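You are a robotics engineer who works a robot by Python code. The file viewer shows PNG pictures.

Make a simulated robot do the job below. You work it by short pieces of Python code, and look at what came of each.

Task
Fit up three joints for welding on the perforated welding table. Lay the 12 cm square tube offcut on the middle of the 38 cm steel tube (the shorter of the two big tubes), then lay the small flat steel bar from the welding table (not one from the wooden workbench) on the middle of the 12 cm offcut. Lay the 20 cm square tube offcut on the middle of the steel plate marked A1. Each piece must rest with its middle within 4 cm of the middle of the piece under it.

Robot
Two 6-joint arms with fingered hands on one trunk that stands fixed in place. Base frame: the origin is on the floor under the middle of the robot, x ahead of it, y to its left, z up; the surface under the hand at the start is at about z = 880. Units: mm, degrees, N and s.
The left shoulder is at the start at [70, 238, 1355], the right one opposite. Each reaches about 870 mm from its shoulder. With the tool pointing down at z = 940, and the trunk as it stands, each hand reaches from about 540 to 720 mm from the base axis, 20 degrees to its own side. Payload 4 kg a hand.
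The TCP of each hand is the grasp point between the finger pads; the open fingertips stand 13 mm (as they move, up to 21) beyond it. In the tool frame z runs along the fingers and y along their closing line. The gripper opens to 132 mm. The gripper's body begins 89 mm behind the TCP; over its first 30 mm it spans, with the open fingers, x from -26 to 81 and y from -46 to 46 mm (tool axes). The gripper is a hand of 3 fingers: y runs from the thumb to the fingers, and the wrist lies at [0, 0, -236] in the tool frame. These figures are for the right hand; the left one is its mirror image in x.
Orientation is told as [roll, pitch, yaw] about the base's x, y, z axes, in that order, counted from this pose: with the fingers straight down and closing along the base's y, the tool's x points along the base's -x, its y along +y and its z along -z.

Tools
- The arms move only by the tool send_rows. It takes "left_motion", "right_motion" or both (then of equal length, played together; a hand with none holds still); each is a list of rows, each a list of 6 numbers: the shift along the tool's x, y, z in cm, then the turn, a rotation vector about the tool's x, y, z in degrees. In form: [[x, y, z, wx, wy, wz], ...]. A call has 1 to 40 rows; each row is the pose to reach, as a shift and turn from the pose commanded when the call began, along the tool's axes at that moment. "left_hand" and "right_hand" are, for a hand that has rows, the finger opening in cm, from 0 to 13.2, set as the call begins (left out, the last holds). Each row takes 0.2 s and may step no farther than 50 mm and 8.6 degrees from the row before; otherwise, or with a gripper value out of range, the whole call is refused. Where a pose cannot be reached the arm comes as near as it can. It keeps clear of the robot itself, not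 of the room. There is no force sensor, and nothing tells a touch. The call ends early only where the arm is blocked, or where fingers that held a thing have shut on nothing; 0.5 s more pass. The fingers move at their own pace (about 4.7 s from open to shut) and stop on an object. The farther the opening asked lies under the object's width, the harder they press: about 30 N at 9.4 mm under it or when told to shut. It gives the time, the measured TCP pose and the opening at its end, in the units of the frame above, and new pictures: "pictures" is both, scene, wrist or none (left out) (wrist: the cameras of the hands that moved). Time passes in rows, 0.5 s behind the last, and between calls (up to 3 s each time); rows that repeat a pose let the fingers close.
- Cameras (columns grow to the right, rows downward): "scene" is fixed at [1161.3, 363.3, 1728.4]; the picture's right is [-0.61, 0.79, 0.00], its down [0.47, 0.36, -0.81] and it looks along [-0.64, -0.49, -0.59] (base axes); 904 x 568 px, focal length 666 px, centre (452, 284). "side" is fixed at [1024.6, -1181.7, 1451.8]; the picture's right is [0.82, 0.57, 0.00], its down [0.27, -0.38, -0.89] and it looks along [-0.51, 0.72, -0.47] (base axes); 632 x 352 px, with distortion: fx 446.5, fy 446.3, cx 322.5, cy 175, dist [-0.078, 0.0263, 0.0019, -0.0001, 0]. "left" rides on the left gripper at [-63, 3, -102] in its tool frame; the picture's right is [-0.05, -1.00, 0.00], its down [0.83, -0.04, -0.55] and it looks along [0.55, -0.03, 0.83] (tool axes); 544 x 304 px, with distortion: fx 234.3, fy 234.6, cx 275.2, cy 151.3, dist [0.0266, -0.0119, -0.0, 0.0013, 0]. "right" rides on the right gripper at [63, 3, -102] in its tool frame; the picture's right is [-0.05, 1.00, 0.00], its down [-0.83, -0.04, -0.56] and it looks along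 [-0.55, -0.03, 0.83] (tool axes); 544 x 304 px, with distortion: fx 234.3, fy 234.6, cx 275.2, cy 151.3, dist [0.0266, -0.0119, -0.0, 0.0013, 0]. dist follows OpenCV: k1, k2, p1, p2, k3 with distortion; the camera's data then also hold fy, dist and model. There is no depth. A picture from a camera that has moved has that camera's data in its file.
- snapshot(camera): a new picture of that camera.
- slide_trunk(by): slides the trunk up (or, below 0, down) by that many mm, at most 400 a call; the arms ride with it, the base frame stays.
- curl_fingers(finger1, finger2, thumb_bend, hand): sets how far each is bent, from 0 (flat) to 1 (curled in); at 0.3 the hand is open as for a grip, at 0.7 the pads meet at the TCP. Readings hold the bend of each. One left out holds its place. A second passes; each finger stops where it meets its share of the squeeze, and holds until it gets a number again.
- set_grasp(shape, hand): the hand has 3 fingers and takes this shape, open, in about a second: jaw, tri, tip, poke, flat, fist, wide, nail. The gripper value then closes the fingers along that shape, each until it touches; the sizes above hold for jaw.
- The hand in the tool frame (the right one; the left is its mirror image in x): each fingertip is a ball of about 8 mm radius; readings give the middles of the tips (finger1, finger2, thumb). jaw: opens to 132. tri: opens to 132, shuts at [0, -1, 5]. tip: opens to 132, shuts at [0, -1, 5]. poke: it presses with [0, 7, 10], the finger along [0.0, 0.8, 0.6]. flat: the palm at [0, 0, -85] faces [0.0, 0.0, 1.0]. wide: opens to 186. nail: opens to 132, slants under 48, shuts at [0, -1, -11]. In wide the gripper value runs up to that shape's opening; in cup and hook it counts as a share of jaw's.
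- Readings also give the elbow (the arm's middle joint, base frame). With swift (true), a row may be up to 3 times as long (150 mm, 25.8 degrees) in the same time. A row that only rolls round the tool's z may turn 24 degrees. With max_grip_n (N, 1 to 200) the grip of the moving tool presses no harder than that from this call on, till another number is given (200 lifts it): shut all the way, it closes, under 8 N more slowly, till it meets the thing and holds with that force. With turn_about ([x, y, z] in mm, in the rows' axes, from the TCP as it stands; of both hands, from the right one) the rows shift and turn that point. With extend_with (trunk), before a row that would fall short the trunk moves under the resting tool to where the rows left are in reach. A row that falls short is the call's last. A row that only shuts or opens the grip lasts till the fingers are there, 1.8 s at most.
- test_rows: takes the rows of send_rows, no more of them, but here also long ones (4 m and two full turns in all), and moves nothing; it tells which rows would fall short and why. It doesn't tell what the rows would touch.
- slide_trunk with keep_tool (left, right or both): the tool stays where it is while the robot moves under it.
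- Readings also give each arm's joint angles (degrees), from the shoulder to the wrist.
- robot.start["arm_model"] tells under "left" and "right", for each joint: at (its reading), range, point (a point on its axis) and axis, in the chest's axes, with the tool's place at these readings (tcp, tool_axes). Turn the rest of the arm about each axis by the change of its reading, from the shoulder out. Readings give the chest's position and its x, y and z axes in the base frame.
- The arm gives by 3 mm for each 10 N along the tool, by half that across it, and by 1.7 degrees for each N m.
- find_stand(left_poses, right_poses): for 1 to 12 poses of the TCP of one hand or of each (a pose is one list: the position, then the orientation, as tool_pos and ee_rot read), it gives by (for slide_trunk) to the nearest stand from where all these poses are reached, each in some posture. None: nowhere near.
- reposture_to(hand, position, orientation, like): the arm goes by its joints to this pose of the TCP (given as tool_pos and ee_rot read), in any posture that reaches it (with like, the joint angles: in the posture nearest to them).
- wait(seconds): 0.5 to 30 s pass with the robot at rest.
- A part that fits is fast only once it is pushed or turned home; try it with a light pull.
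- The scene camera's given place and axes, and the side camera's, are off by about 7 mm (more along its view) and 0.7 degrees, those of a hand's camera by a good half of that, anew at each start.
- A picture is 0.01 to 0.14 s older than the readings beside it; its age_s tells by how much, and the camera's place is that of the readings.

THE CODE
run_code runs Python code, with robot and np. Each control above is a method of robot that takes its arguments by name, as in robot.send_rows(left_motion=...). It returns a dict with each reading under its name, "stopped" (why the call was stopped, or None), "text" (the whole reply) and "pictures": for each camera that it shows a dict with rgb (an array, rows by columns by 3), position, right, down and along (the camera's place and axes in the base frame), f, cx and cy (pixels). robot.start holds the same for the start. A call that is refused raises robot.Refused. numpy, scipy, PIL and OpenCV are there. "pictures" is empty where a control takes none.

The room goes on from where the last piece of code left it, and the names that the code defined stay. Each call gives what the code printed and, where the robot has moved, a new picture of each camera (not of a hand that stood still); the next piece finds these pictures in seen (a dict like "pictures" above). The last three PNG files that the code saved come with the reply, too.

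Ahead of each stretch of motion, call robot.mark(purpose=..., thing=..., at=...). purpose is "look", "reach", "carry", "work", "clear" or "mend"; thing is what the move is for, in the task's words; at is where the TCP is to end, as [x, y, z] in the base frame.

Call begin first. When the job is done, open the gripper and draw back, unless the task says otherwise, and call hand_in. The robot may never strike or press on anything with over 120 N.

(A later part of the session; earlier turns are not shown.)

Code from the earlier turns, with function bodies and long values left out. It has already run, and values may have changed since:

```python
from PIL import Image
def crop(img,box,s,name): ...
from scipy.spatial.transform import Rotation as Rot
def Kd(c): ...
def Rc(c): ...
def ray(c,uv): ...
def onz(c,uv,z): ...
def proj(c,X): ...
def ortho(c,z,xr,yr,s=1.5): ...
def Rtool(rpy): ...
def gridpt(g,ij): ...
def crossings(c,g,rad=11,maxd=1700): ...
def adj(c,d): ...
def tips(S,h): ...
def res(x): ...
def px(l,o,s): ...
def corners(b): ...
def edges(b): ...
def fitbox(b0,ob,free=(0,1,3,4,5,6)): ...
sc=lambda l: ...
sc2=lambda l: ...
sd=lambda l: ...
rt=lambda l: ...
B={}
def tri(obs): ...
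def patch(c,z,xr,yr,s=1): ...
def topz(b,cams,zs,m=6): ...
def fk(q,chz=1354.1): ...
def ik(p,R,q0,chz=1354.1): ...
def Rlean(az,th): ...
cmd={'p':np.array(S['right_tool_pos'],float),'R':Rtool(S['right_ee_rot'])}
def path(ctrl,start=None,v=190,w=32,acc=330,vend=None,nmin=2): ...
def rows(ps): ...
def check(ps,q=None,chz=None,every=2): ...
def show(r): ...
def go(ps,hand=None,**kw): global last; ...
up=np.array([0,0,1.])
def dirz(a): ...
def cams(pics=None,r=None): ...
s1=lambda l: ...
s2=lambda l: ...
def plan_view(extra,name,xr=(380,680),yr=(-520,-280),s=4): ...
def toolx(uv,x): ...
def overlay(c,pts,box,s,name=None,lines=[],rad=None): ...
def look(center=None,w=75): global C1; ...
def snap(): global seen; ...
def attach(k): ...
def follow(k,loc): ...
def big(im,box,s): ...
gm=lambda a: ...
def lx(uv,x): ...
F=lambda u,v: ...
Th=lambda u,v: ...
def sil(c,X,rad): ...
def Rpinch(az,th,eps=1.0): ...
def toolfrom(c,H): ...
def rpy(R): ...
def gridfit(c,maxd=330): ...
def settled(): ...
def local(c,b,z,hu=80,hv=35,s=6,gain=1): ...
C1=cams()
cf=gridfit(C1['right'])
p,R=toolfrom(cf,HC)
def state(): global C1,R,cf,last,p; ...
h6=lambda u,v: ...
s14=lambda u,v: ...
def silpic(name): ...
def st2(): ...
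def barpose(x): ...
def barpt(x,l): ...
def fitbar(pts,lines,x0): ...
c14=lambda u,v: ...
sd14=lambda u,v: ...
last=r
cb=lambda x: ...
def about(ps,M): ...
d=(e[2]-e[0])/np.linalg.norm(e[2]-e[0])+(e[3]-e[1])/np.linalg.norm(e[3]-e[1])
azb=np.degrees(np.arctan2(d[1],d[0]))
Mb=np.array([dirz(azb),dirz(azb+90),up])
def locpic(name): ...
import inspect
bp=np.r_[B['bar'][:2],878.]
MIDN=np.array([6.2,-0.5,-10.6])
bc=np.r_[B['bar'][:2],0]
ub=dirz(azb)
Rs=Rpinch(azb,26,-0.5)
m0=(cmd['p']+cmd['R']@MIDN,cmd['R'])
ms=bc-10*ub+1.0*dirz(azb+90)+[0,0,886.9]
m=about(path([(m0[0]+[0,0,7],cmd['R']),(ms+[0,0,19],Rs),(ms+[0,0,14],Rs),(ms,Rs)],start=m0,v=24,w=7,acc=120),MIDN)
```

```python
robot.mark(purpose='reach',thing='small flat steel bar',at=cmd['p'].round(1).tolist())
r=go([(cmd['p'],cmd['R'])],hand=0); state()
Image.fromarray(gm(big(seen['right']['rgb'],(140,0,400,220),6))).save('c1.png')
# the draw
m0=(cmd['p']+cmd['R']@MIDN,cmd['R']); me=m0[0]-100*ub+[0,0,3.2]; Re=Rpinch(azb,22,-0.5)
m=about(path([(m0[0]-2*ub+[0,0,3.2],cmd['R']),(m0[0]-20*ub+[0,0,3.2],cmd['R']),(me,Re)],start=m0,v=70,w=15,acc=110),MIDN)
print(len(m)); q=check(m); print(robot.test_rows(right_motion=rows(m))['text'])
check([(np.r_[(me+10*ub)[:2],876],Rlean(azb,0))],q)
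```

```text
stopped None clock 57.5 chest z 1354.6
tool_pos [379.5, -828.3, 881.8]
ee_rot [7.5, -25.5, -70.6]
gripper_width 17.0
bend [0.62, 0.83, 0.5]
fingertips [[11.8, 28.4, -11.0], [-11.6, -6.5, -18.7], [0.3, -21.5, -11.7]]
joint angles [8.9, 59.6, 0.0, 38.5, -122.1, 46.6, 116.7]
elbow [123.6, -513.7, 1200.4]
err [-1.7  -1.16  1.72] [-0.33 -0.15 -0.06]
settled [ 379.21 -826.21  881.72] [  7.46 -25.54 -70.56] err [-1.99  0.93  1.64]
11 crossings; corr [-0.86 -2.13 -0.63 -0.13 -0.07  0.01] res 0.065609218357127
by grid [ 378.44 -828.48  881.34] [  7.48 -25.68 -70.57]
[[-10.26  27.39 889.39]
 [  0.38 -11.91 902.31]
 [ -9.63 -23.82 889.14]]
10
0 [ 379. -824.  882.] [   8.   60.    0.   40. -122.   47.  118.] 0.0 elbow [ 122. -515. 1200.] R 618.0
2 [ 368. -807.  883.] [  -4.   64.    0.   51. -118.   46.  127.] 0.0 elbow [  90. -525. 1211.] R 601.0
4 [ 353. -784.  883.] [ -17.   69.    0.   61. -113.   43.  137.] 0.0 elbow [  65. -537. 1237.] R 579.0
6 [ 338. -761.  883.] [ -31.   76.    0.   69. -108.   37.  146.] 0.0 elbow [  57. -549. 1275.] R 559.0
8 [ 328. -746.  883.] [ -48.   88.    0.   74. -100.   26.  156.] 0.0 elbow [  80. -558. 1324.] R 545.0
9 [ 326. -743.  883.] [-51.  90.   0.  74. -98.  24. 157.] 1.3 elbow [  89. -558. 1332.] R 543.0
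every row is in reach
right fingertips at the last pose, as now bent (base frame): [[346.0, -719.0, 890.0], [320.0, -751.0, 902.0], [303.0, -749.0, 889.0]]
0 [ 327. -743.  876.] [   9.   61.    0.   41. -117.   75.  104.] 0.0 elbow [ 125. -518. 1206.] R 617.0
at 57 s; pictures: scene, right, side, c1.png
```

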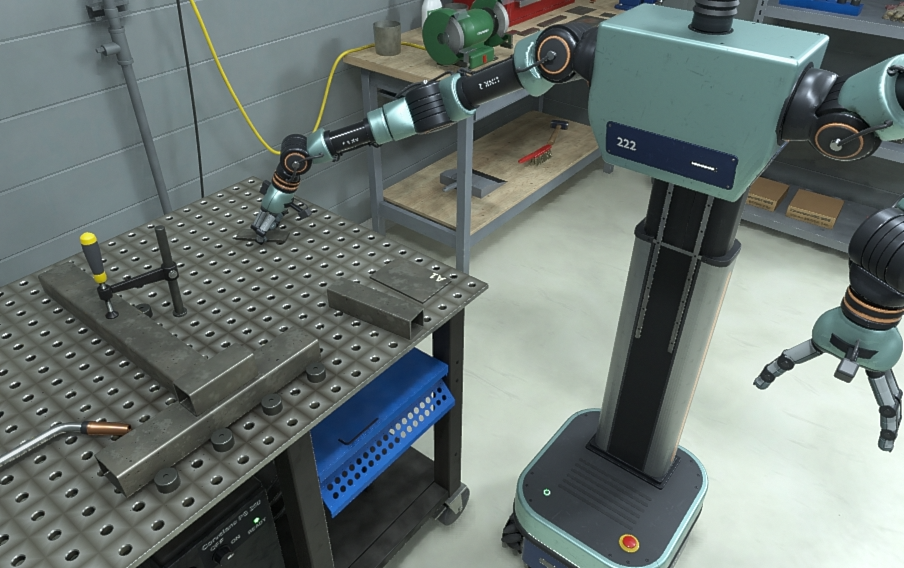

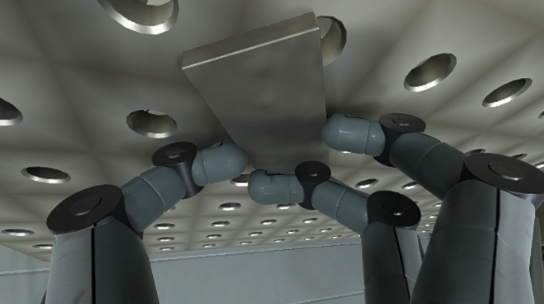

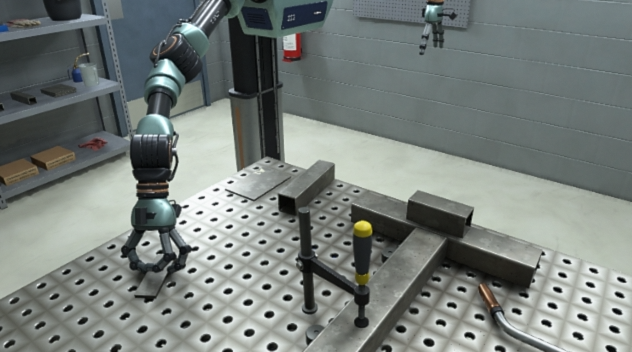

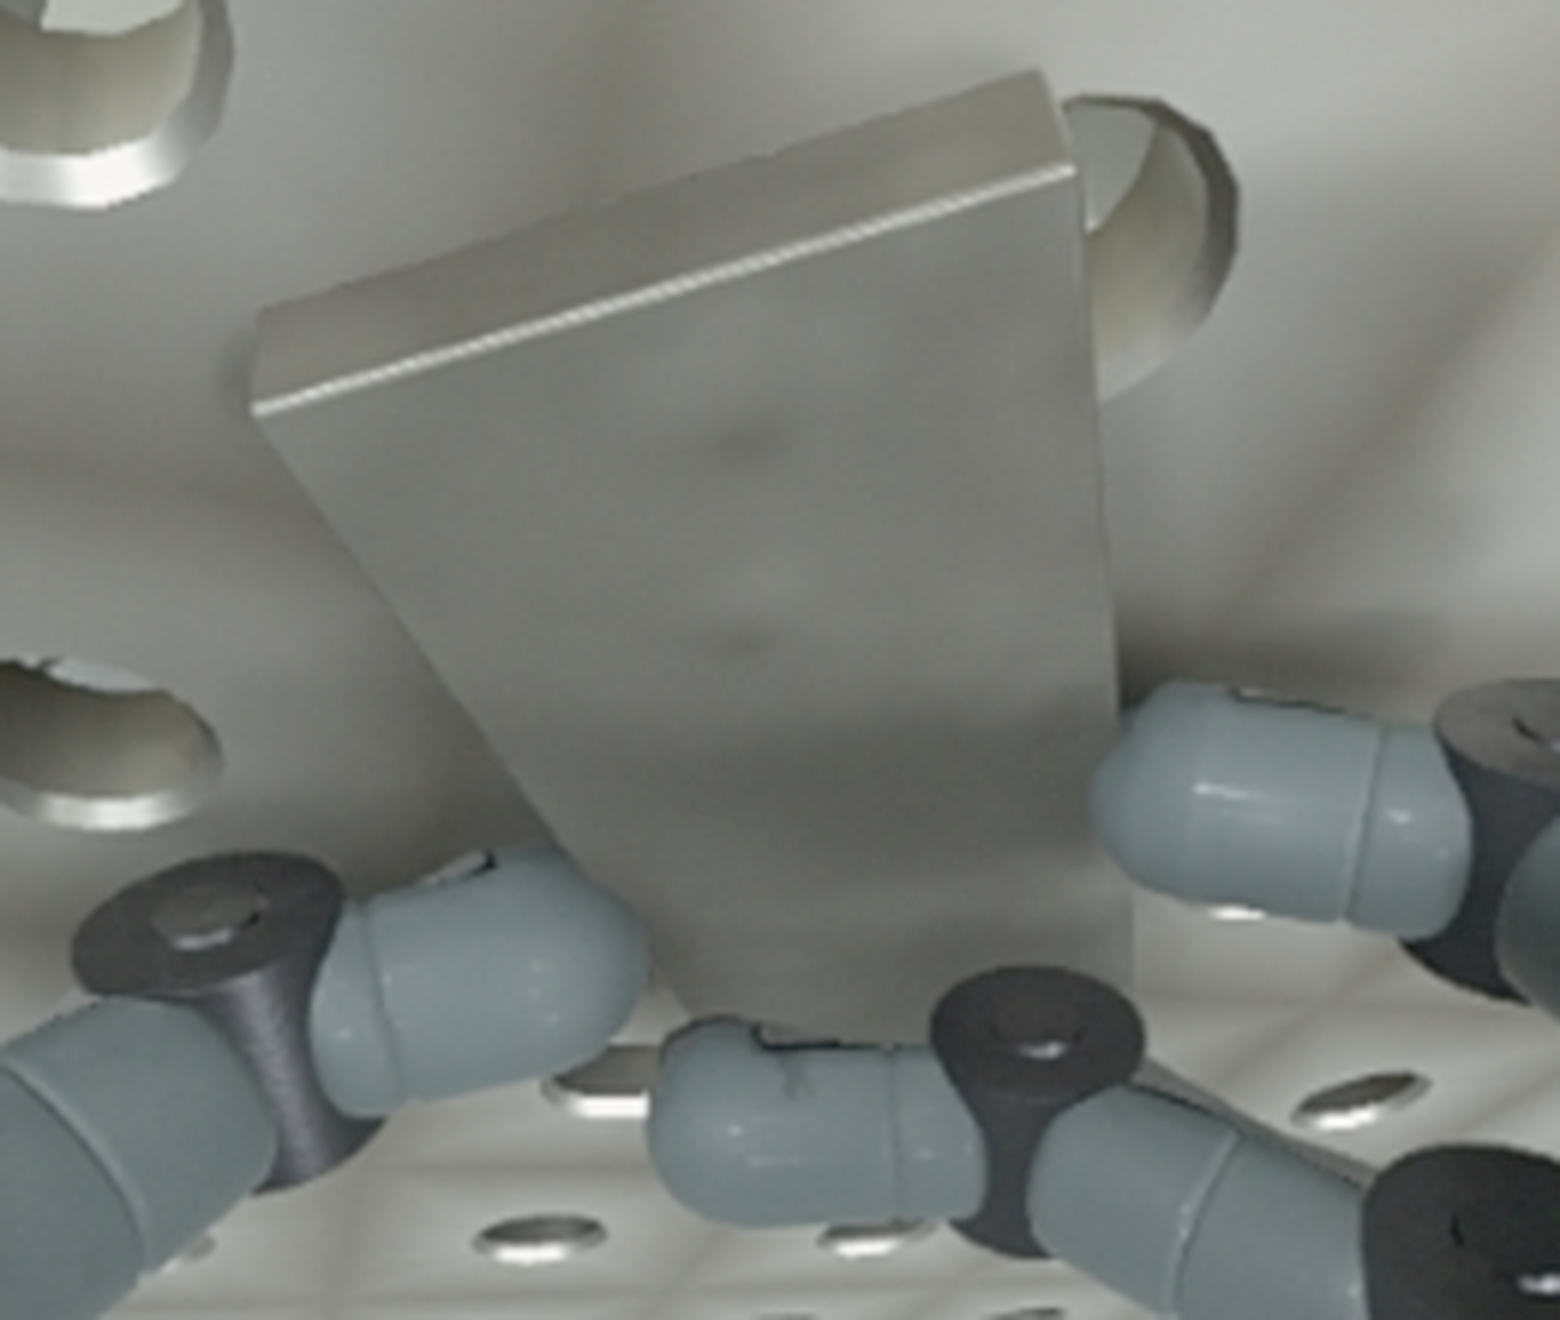

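```python
dv=np.array([345,-733,0])-bc; du=dv/np.linalg.norm(dv); me=m0[0]+dv+[0,0,2.6]; Re=Rpinch(azb,14,-0.5)
m=about(path([(m0[0]+2*du+[0,0,2.6],cmd['R']),(m0[0]+0.2*dv+[0,0,2.6],Rpinch(azb,23.6,-0.5)),(me,Re)],start=m0,v=65,w=15,acc=90),MIDN)
print(len(m)); q=check(m); t=robot.test_rows(right_motion=rows(m))['text']; print(t)
assert 'every row is in reach' in t
robot.mark(purpose='carry',thing='small flat steel bar',at=m[-1][0].round(1).tolist())
r=go(m); B['bar'][:2]+=dv[:2]; state(); look()
```

```text
11
0 [ 380. -824.  882.] [   9.   60.    0.   39. -122.   48.  117.] 0.0 elbow [ 124. -514. 1199.] R 619.0
2 [ 374. -808.  882.] [   2.   62.    0.   46. -120.   49.  122.] 0.0 elbow [ 106. -520. 1204.] R 609.0
4 [ 365. -784.  882.] [  -5.   65.    0.   54. -116.   51.  128.] 0.0 elbow [  87. -527. 1215.] R 595.0
6 [ 356. -760.  881.] [ -12.   68.    0.   60. -112.   52.  133.] 0.0 elbow [  73. -534. 1230.] R 581.0
8 [ 348. -740.  881.] [ -18.   71.    0.   65. -108.   52.  137.] 0.0 elbow [  66. -540. 1244.] R 569.0
10 [ 345. -732.  881.] [ -20.   72.    0.   67. -106.   52.  138.] 0.0 elbow [  64. -542. 1251.] R 564.0
every row is in reach
right fingertips at the last pose, as now bent (base frame): [[366.0, -709.0, 889.0], [340.0, -742.0, 900.0], [322.0, -738.0, 889.0]]
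stopped None clock 60.2 chest z 1354.3
tool_pos [345.4, -733.3, 880.9]
ee_rot [4.5, -13.9, -69.4]
gripper_width 12.5
bend [0.61, 0.83, 0.52]
fingertips [[12.2, 29.0, -9.5], [-11.5, -7.5, -18.4], [-0.1, -20.6, -11.6]]
joint angles [-21.2, 72.4, 0.0, 67.1, -106.0, 50.9, 139.1]
elbow [65.7, -543.6, 1253.5]
err [ 0.82 -1.74  0.2 ] [-0.43 -0.11  0.04]
settled [ 345.21 -731.28  880.89] [  4.38 -13.88 -69.29] err [0.63 0.29 0.18]
12 crossings; corr [-1.39 -1.47 -0.29  0.01 -0.08 -0.05] res 0.07036474367139305
by grid [ 343.87 -732.76  880.63] [  4.46 -13.9  -69.35]
[[ -8.96  29.89 889.08]
 [  3.96 -11.02 900.63]
 [ -7.76 -21.23 890.32]]
at 60 s; pictures: scene, right, side, c1.png, c2.png, c3.png
```

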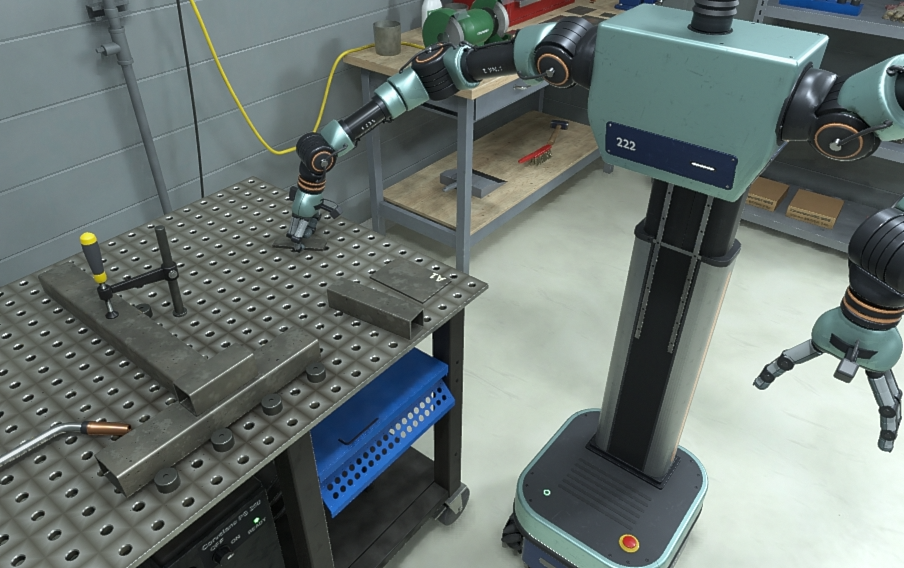

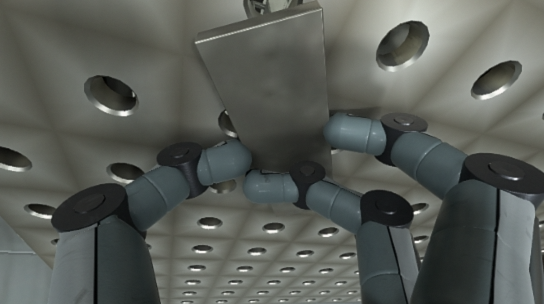

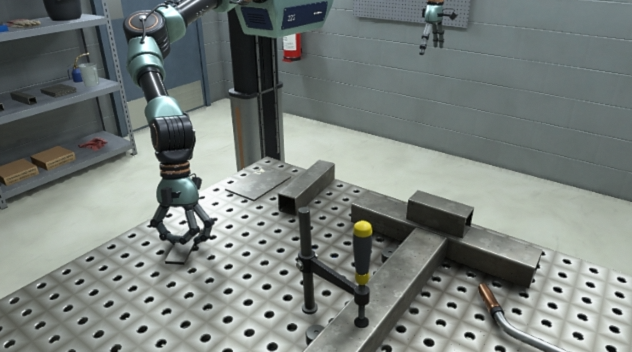

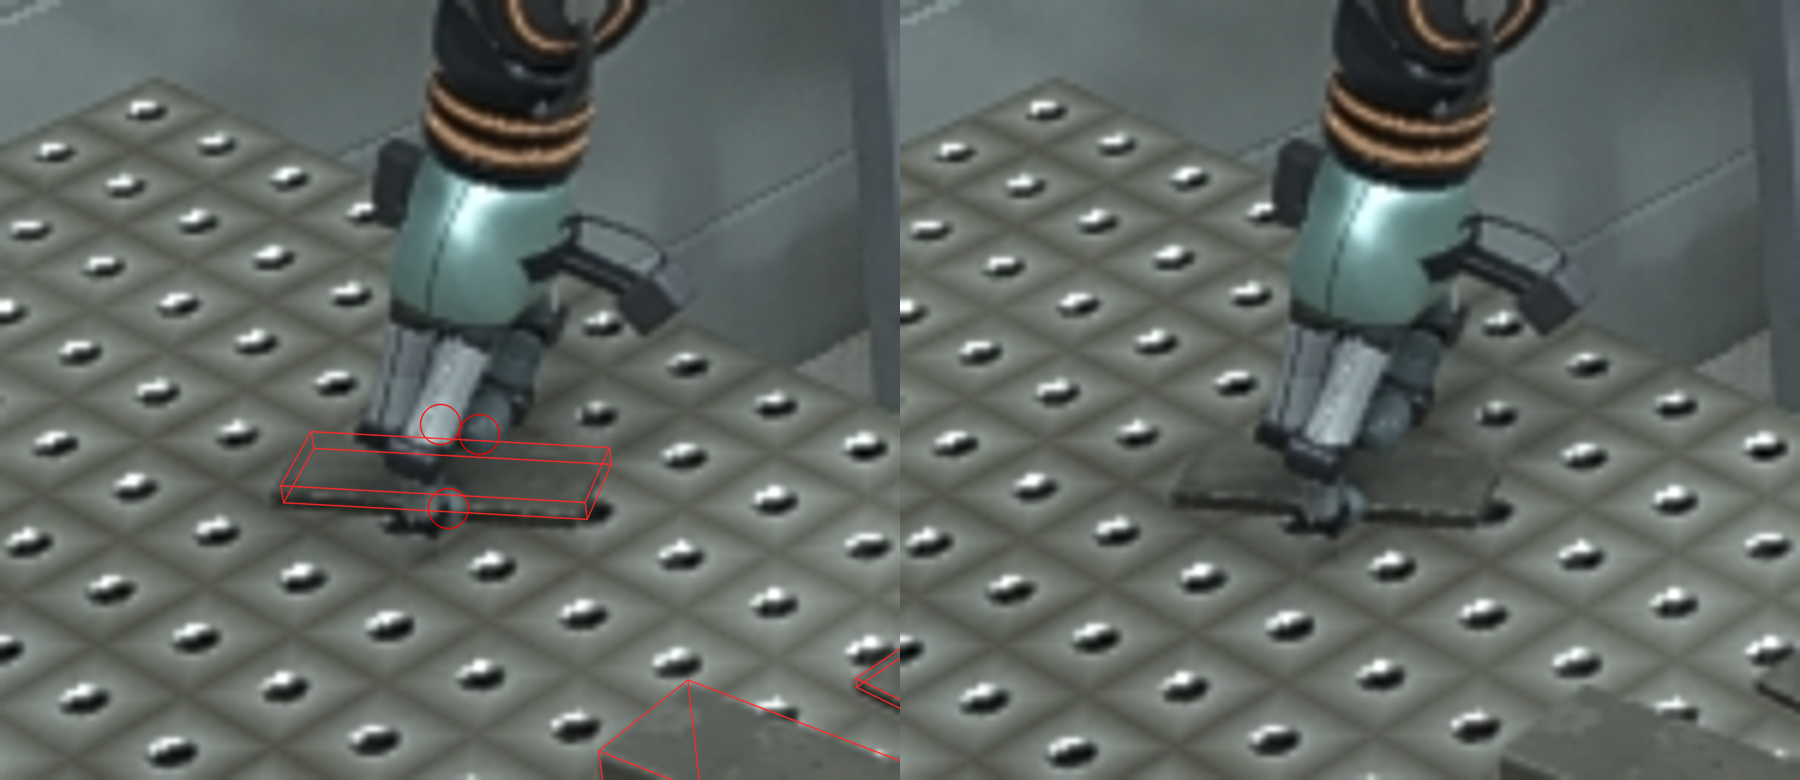

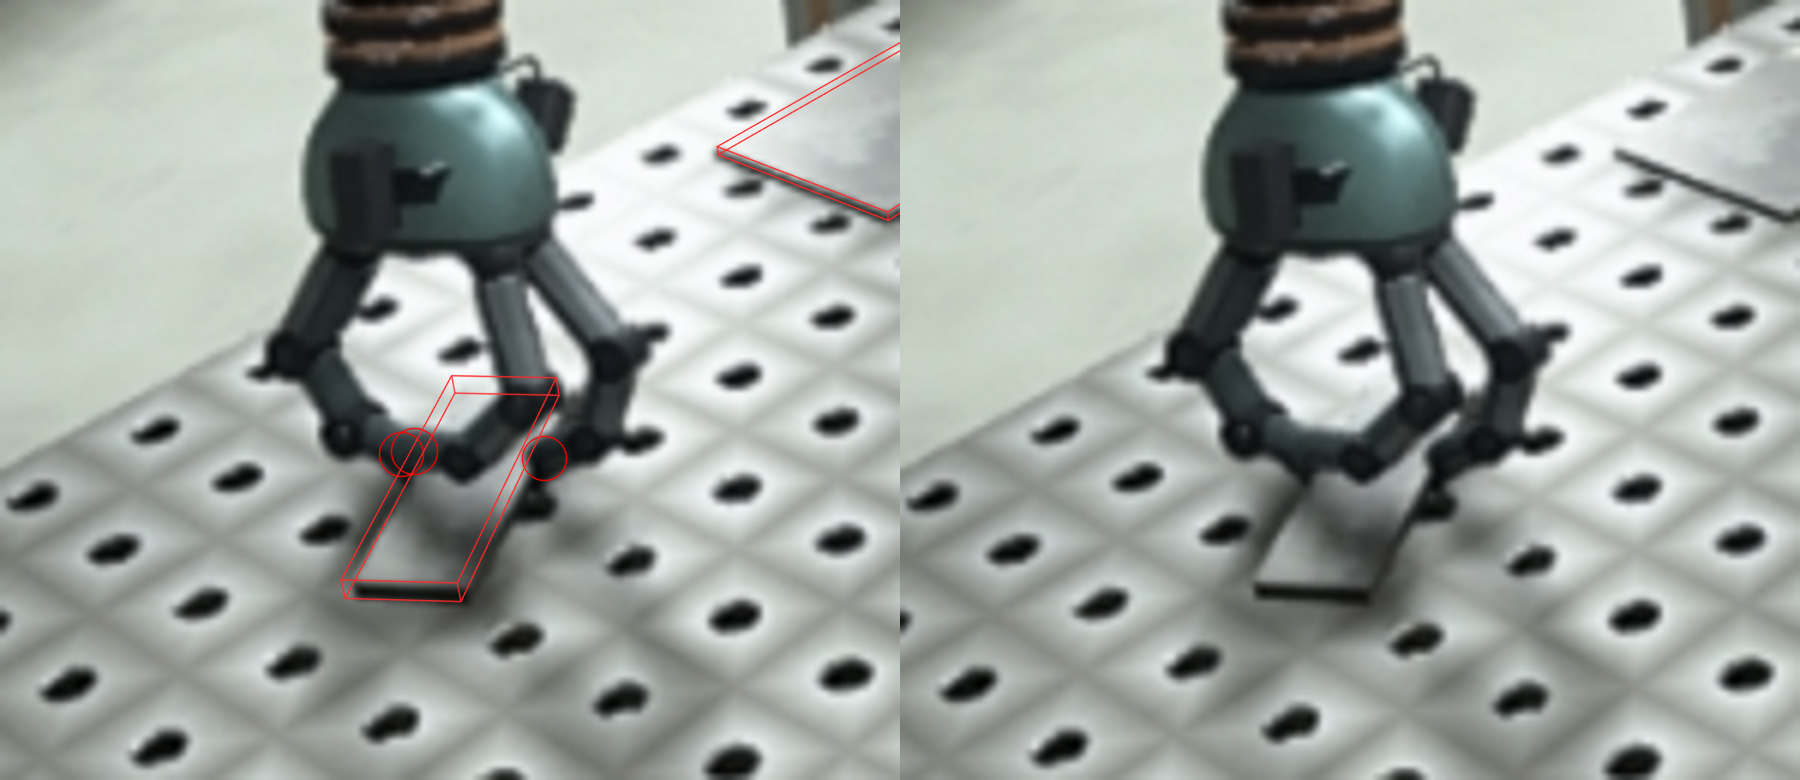

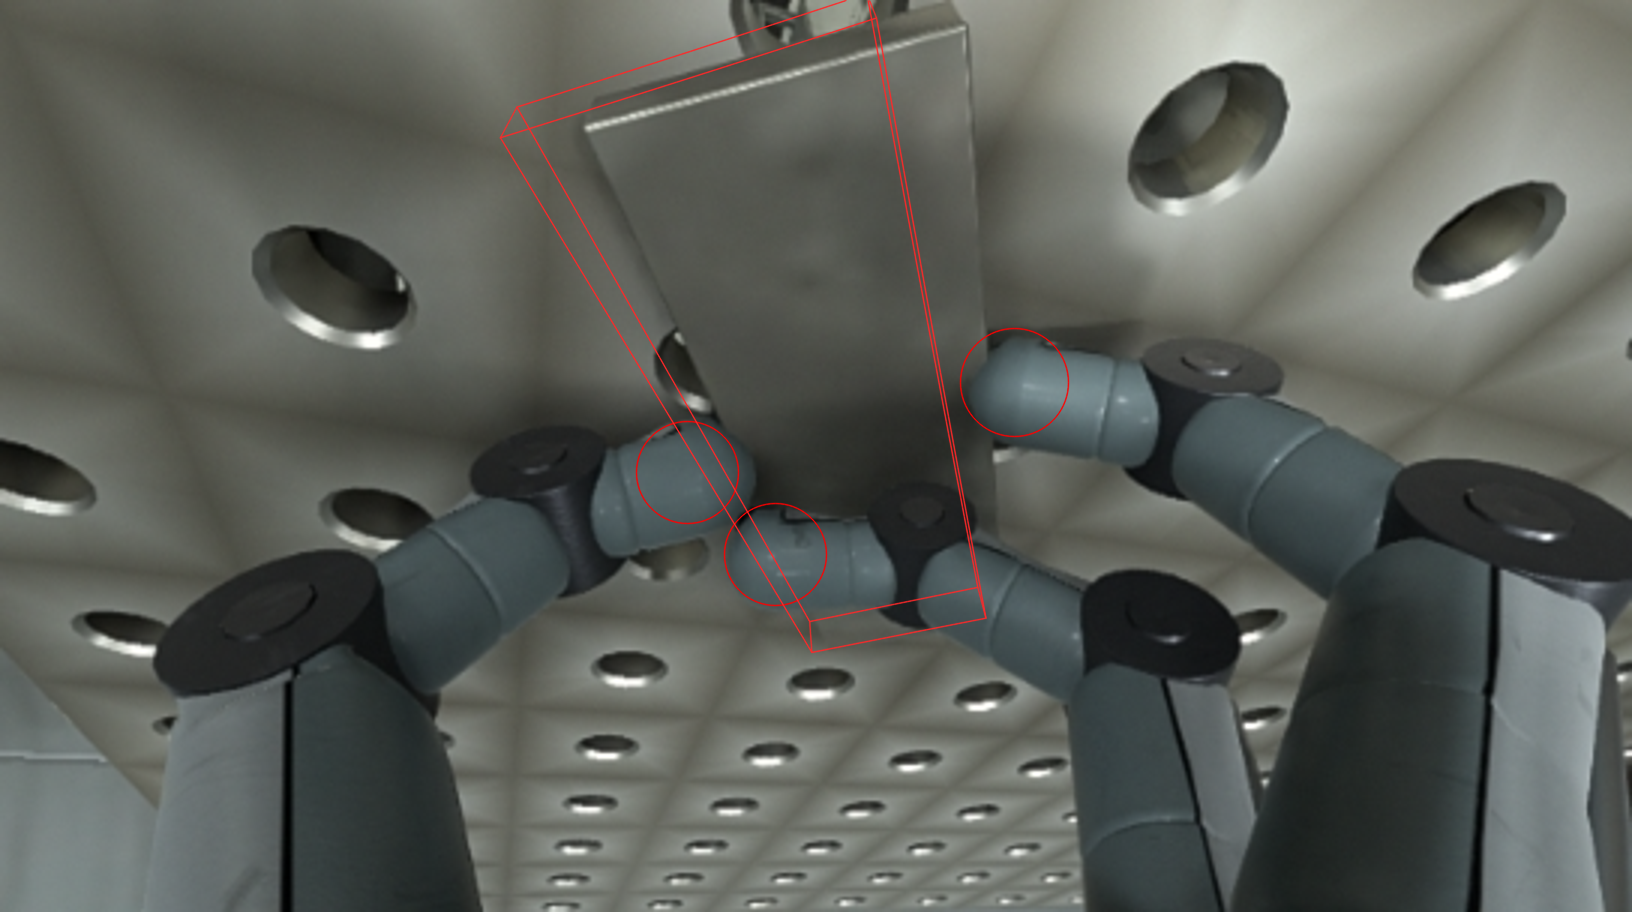

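```python
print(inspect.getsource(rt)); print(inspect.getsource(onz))
Q=np.array([onz(cf,rt(*uv),888.5) for uv in [(585,128),(968,26),(720,410),(986,330),(995,520)]]); print(Q)
print('width',np.linalg.norm(Q[1]-Q[0]))
for a,b in((0,2),(1,3),(1,4)): d=Q[b]-Q[a]; print(np.degrees(np.arctan2(d[1],d[0])))
d=Q[1]-Q[0]; print(np.degrees(np.arctan2(d[1],d[0]))-90)
```

```text
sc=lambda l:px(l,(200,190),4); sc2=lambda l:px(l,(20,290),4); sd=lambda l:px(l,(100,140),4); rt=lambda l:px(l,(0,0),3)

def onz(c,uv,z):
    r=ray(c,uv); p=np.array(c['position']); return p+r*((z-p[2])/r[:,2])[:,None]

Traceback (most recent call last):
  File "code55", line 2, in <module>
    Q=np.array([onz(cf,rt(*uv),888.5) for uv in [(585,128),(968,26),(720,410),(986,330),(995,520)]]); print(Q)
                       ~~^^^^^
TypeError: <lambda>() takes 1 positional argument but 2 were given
at 60 s; pictures: none, as the robot has not moved
```

```python
Q=onz(cf,rt([(585,128),(968,26),(720,410),(986,330),(995,520)]),888.5); print(Q)
print('width',np.linalg.norm(Q[1]-Q[0]))
A=[]
for a,b in((0,2),(1,3),(1,4)): d=Q[b]-Q[a]; A.append(np.degrees(np.arctan2(d[1],d[0])))
d=Q[1]-Q[0]; A.append(np.degrees(np.arctan2(d[1],d[0]))-90); print(A)
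azb=float(np.mean(A)); ub=dirz(azb); vb=dirz(azb+90); Mb=np.array([ub,vb,up])
B['bar'][:2]=((Q[0]+Q[1])/2+59.85*ub)[:2]; B['bar'][3]=azb+180; print(B['bar'],azb)
state(); locpic('c1.png')
```

```text
[[ 303.68 -690.36  888.5 ]
 [ 337.46 -670.14  888.5 ]
 [ 325.39 -725.63  888.5 ]
 [ 356.84 -702.2   888.5 ]
 [ 379.13 -740.13  888.5 ]]
width 39.37138542578427
[np.float64(-58.38180686161876), np.float64(-58.845457917342216), np.float64(-59.229634339685795), np.float64(-59.09884817653737)]
[ 351.5  -731.5   880.69  121.11  119.7    39.5     7.8 ] -58.88893682379603
settled [ 345.21 -731.28  880.89] [  4.38 -13.88 -69.29] err [0.63 0.29 0.18]
12 crossings; corr [-1.27 -1.37 -0.31 -0.01 -0.06 -0.07] res 0.08870487020953988
by grid [ 343.92 -732.69  880.62] [  4.43 -13.91 -69.37]
[[-12.17  23.28 889.06]
 [  2.27 -17.11 900.63]
 [ -9.05 -27.76 890.32]]
at 60 s; pictures: c1.png
```

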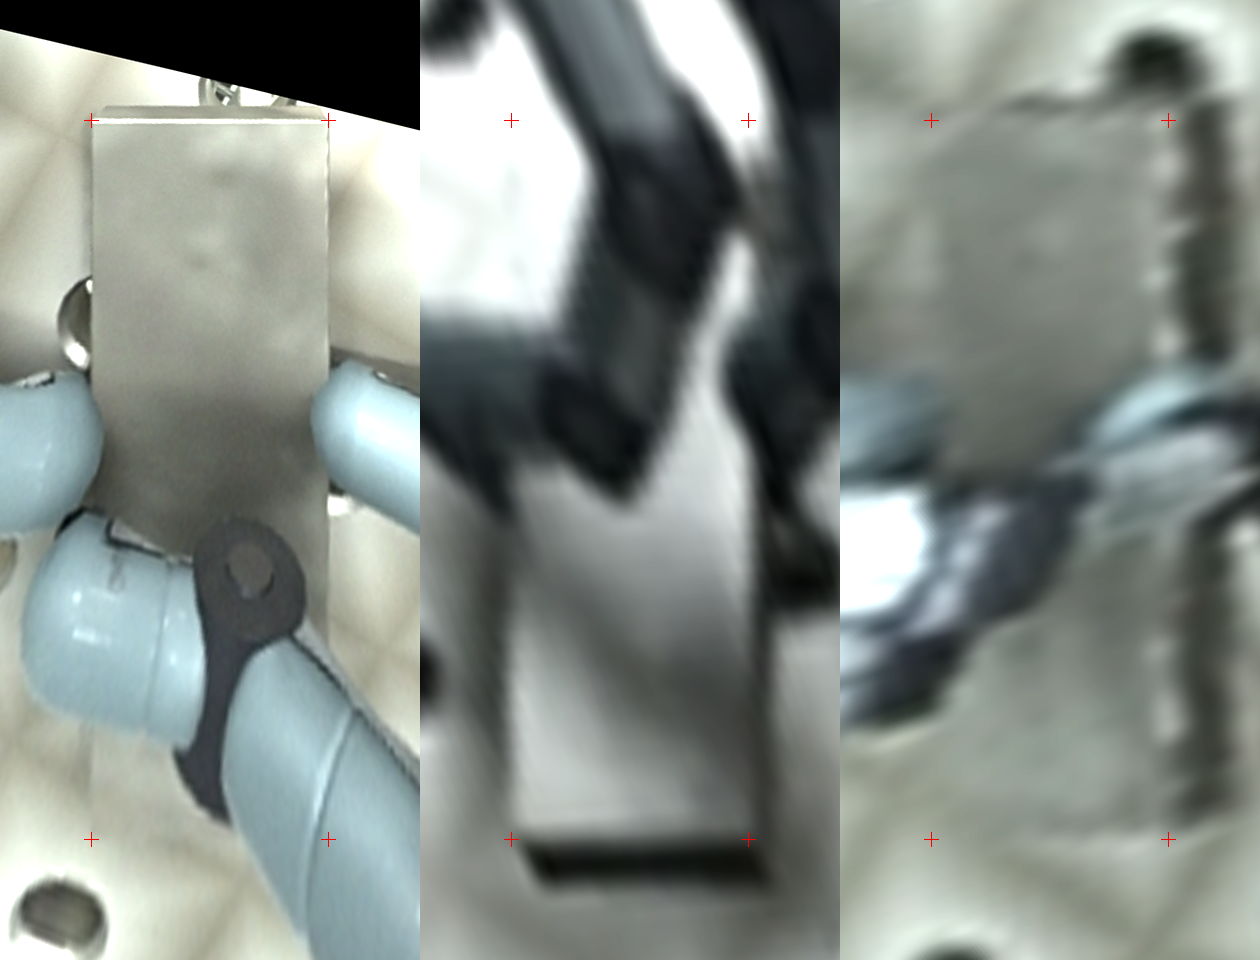

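```python
bc=np.r_[B['bar'][:2],0]
robot.mark(purpose='reach',thing='small flat steel bar',at=[351.5,-731.5,876.0])
r=go([(cmd['p'],cmd['R'])],hand=4.7); state(); locpic('c1.png')
```

```text
stopped None clock 61.7 chest z 1355.0
tool_pos [344.5, -730.4, 894.0]
ee_rot [5.7, -13.6, -69.3]
gripper_width 54.4
bend [0.57, 0.6, 0.42]
fingertips [[12.3, 29.2, 4.7], [-11.9, 30.8, -11.0], [0.6, -32.9, -11.9]]
joint angles [-23.2, 74.7, 0.0, 67.3, -101.5, 49.4, 137.6]
elbow [64.3, -545.5, 1264.4]
err [-0.08  1.16 13.3 ] [ 0.26 -1.1   0.42]
settled [ 343.4  -728.69  895.93] [  5.76 -13.61 -69.23] err [-1.18  2.87 15.22]
16 crossings; corr [-1.26 -0.96 -2.22 -0.07  0.01  0.03] res 0.04898687166692639
by grid [ 342.17 -729.73  893.79] [  5.73 -13.67 -69.19]
[[-12.4   24.04 889.17]
 [  7.07  20.52 910.22]
 [-14.96 -39.98 901.96]]
at 62 s; pictures: scene, right, left, side, c1.png
```

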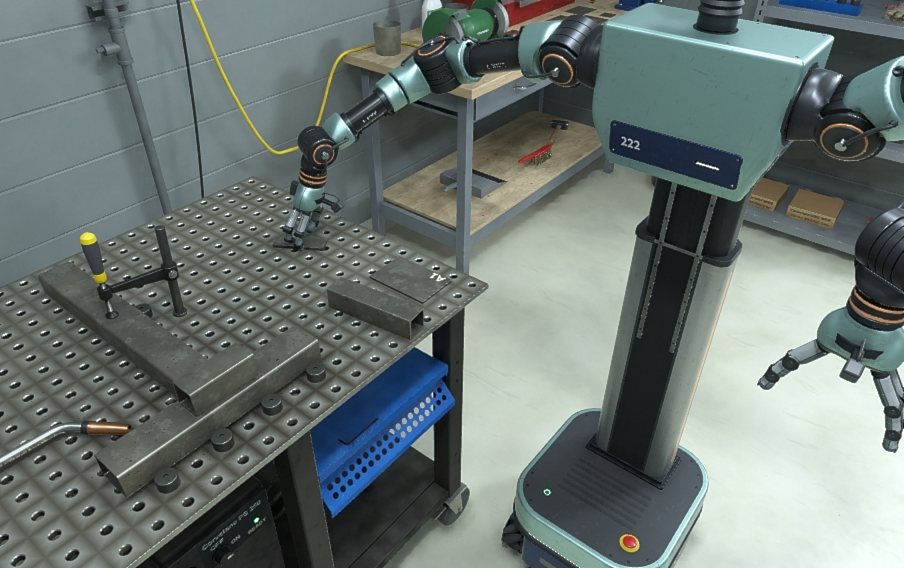

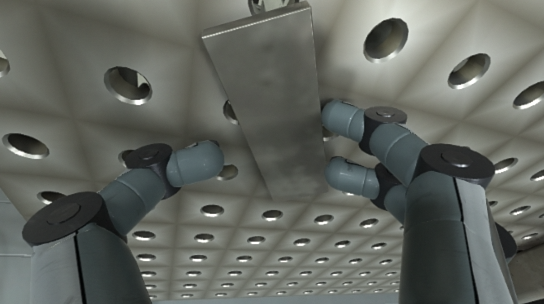

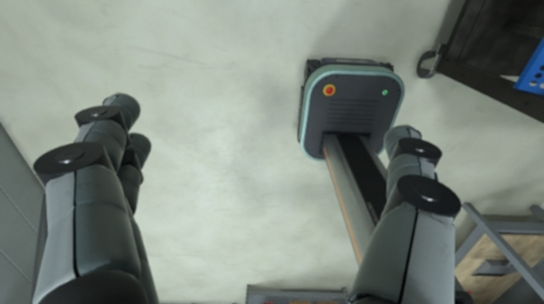

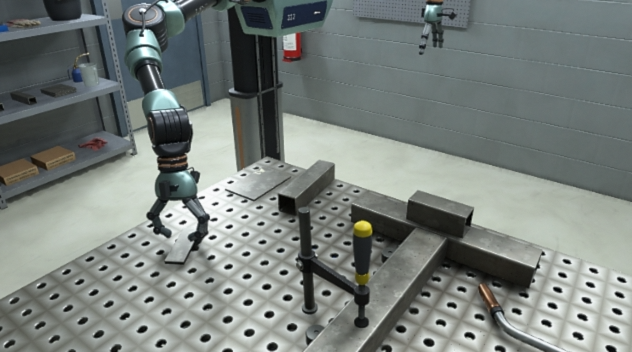

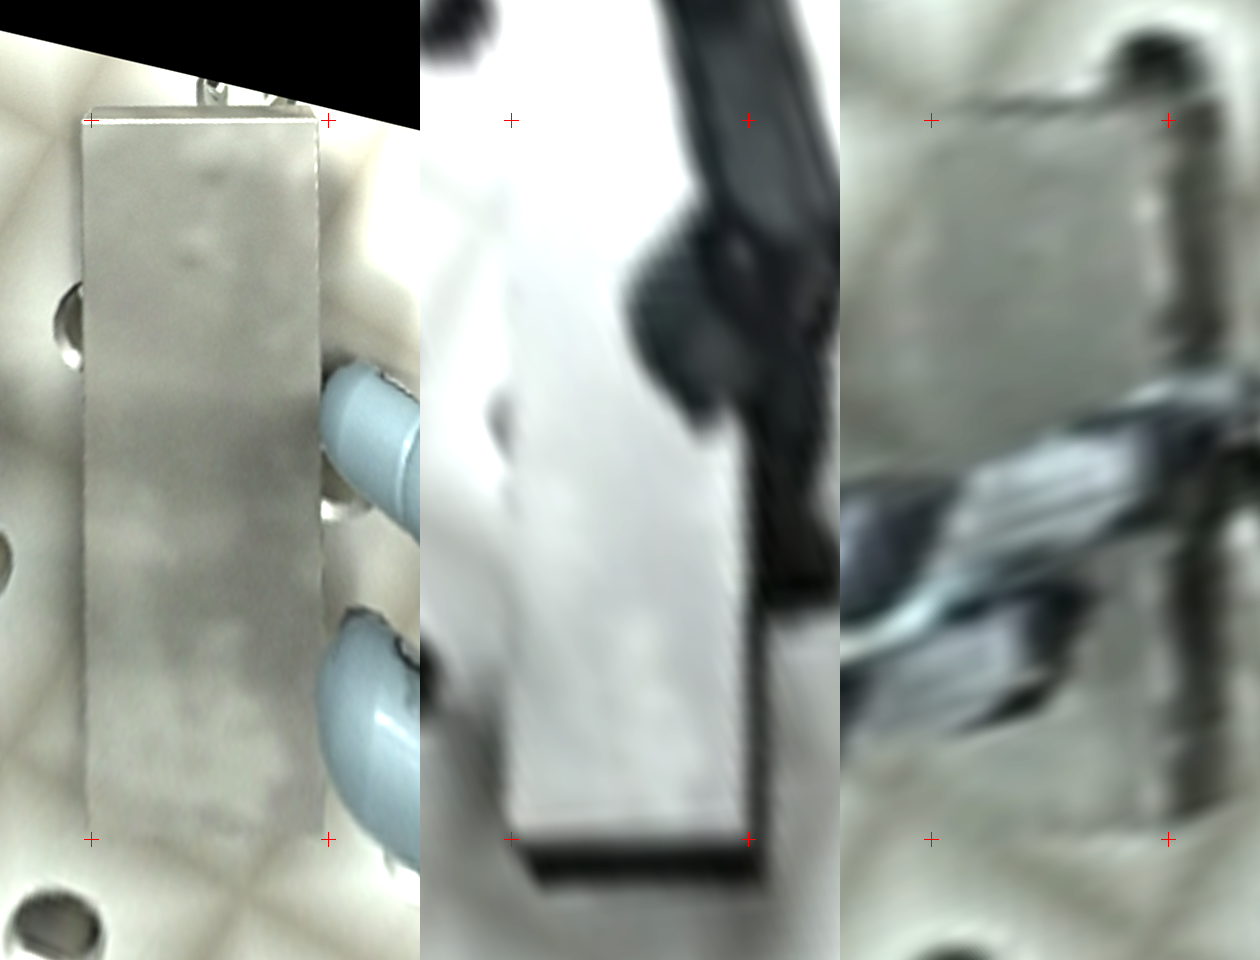

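```python
B['bar'][:2]+=(-1.2*vb)[:2]; azb+=0.5; B['bar'][3]=azb+180; ub=dirz(azb); vb=dirz(azb+90); Mb=np.array([ub,vb,up]); bc=np.r_[B['bar'][:2],0]
off=np.array([0.9,0.9,0])   # commanded minus grid pose
Rv=Rlean(azb,0); pv=bc+off+0.7*vb+[0,0,893.5]
m=path([(cmd['p']+[0,0,16],cmd['R']),((cmd['p']+[0,0,16])*0.8+pv*0.2,Rot.from_rotvec(0.2*Rot.from_matrix(Rv@cmd['R'].T).as_rotvec()).as_matrix()@cmd['R']),(pv,Rv)],v=50,w=20,acc=200)
print(len(m)); check(m); t=robot.test_rows(right_motion=rows(m))['text']; print(t); assert 'every row is in reach' in t
r=go(m,hand=4.4); state(); locpic('c1.png')
```

```text
7
0 [ 345. -732.  886.] [ -22.   73.    0.   67. -105.   51.  139.] 0.0 elbow [  64. -544. 1259.] R 562.0
2 [ 347. -731.  896.] [ -16.   72.    0.   64. -104.   58.  131.] 0.0 elbow [  72. -542. 1251.] R 571.0
4 [ 350. -731.  894.] [  -0.   65.    0.   54. -112.   71.  119.] 0.0 elbow [ 100. -528. 1219.] R 594.0
6 [ 352. -731.  894.] [  12.   61.    0.   45. -120.   78.  109.] 0.0 elbow [ 132. -517. 1207.] R 611.0
every row is in reach
right fingertips at the last pose, as now bent (base frame): [[377.0, -702.0, 889.0], [385.0, -725.0, 903.0], [325.0, -748.0, 905.0]]
stopped None clock 65.8 chest z 1355.2
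tool_pos [351.6, -731.2, 893.6]
ee_rot [0.0, -0.5, -58.3]
gripper_width 41.1
bend [0.6, 0.61, 0.42]
fingertips [[12.3, 30.2, -10.1], [-12.3, 30.5, -10.6], [-0.1, -30.8, -11.9]]
joint angles [9.0, 61.6, 0.0, 46.8, -117.4, 77.5, 110.3]
elbow [120.3, -517.9, 1210.5]
err [-0.36 -0.35  0.1 ] [-0.43 -0.26  0.09]
settled [ 351.82 -729.64  893.41] [  0.09  -0.47 -58.24] err [-0.14  1.21 -0.09]
10 crossings; corr [-1.2  -0.78 -1.33 -0.04  0.04 -0.08] res 0.08398740065253232
by grid [ 350.47 -730.52  892.1 ] [  0.04  -0.48 -58.32]
[[-13.78  31.02 902.11]
 [ 10.81  31.35 902.82]
 [ -1.32 -29.97 903.98]]
at 66 s; pictures: scene, right, left, side, c1.png
```

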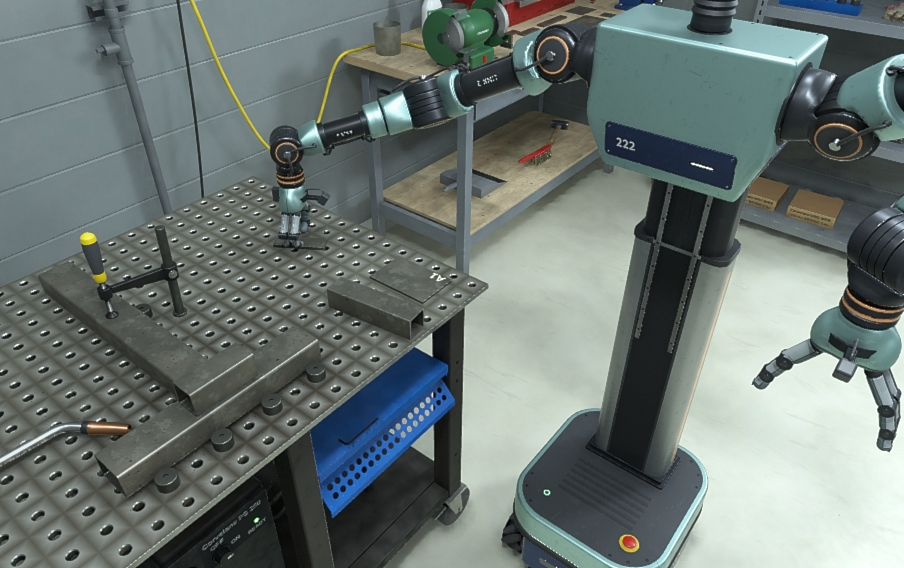

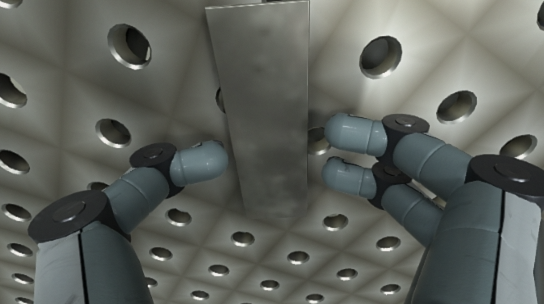

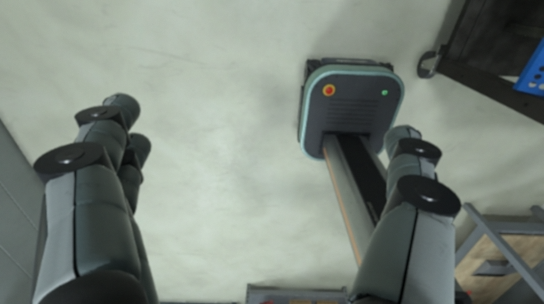

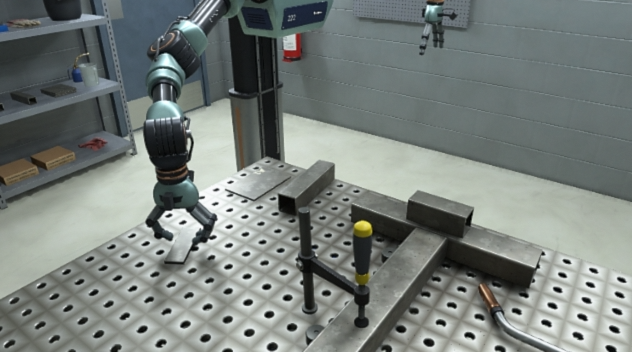

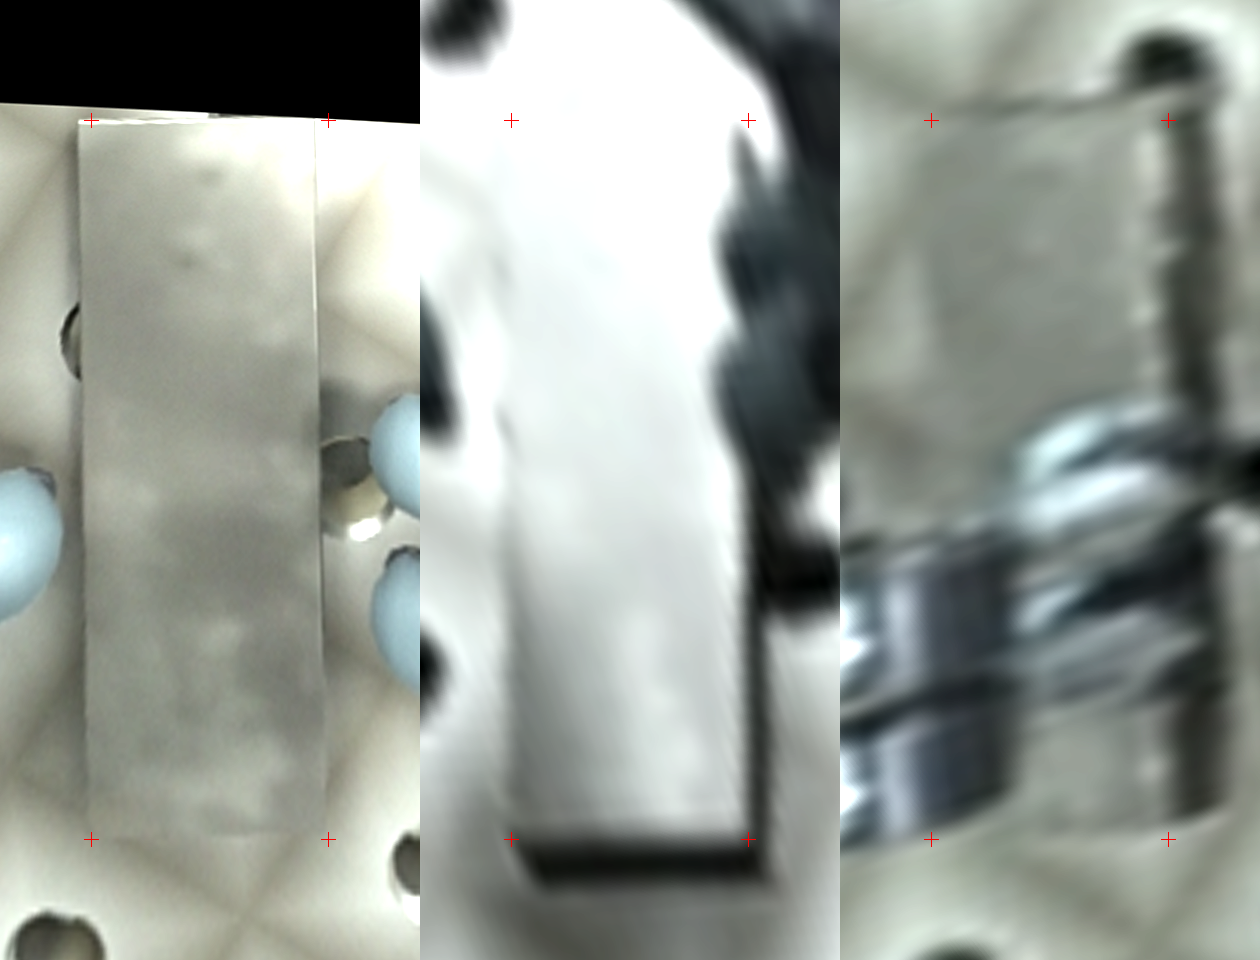

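```python
B['bar'][:2]+=(-1.2*vb)[:2]; azb+=0.8; B['bar'][3]=azb+180; ub=dirz(azb); vb=dirz(azb+90); Mb=np.array([ub,vb,up]); bc=np.r_[B['bar'][:2],0]
Rv=Rot.from_rotvec(np.radians(0.7)*ub).as_matrix()@Rlean(azb,0); pv=cmd['p']+1.0*ub-1.4*vb; pv[2]=876.2
m=path([(pv,Rv)],v=35,acc=100); print(len(m))
robot.mark(purpose='reach',thing='small flat steel bar',at=pv.round(1).tolist())
r=go(m); state()
T=(p+np.array(last['right_fingertips'])@R.T-bc)@Mb.T
if T[:,2].max()<890.6 and np.abs(T[:,1]).min()>26:
    r=go([(cmd['p'],cmd['R'])],hand=0); state()
locpic('c1.png'); Image.fromarray(gm(big(seen['right']['rgb'],(140,0,400,220),6))).save('c2.png')
```

```text
4
stopped None clock 67.0 chest z 1355.0
tool_pos [352.8, -732.8, 877.1]
ee_rot [0.6, -0.2, -57.8]
gripper_width 41.3
bend [0.61, 0.61, 0.42]
fingertips [[12.0, 28.2, -11.3], [-12.3, 30.5, -10.6], [-0.1, -30.8, -11.9]]
joint angles [13.9, 58.8, 0.0, 40.5, -121.0, 76.4, 105.7]
elbow [141.3, -509.6, 1199.8]
err [ 1.48 -0.36  0.9 ] [-0.22 -0.02 -0.21]
settled [ 353.   -730.52  877.39] [  0.65  -0.2  -57.69] err [1.68 1.92 1.19]
4 crossings; corr [-2.62 -1.5  -0.69 -0.11 -0.    0.07] res 0.08391380543002912
by grid [ 350.46 -732.18  876.81] [  0.59  -0.29 -57.62]
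[[-11.98  29.25 888.34]
 [ 12.32  31.54 887.79]
 [  0.09 -29.76 888.39]]
stopped None clock 68.1 chest z 1355.0
tool_pos [353.4, -731.7, 876.0]
ee_rot [0.4, 0.0, -57.4]
gripper_width 36.9
bend [0.64, 0.63, 0.49]
fingertips [[11.4, 26.1, -12.3], [-11.9, 26.9, -11.3], [0.2, -25.0, -13.0]]
joint angles [14.0, 58.6, 0.0, 40.4, -121.2, 76.5, 105.4]
elbow [138.1, -513.8, 1200.1]
err [ 2.08  0.74 -0.2 ] [-0.16  0.25  0.19]
settled [ 353.72 -730.49  877.93] [  0.55  -0.14 -57.26] err [2.4  1.95 1.73]
5 crossings; corr [-2.41 -0.48 -2.04 -0.06  0.02  0.01] res 0.06451261164137372
by grid [ 351.29 -731.06  875.93] [  0.51  -0.18 -57.25]
[[-12.03  28.38 888.43]
 [ 11.27  29.33 887.51]
 [ -0.52 -22.65 888.71]]
at 68 s; pictures: scene, right, side, c1.png, c2.png
```

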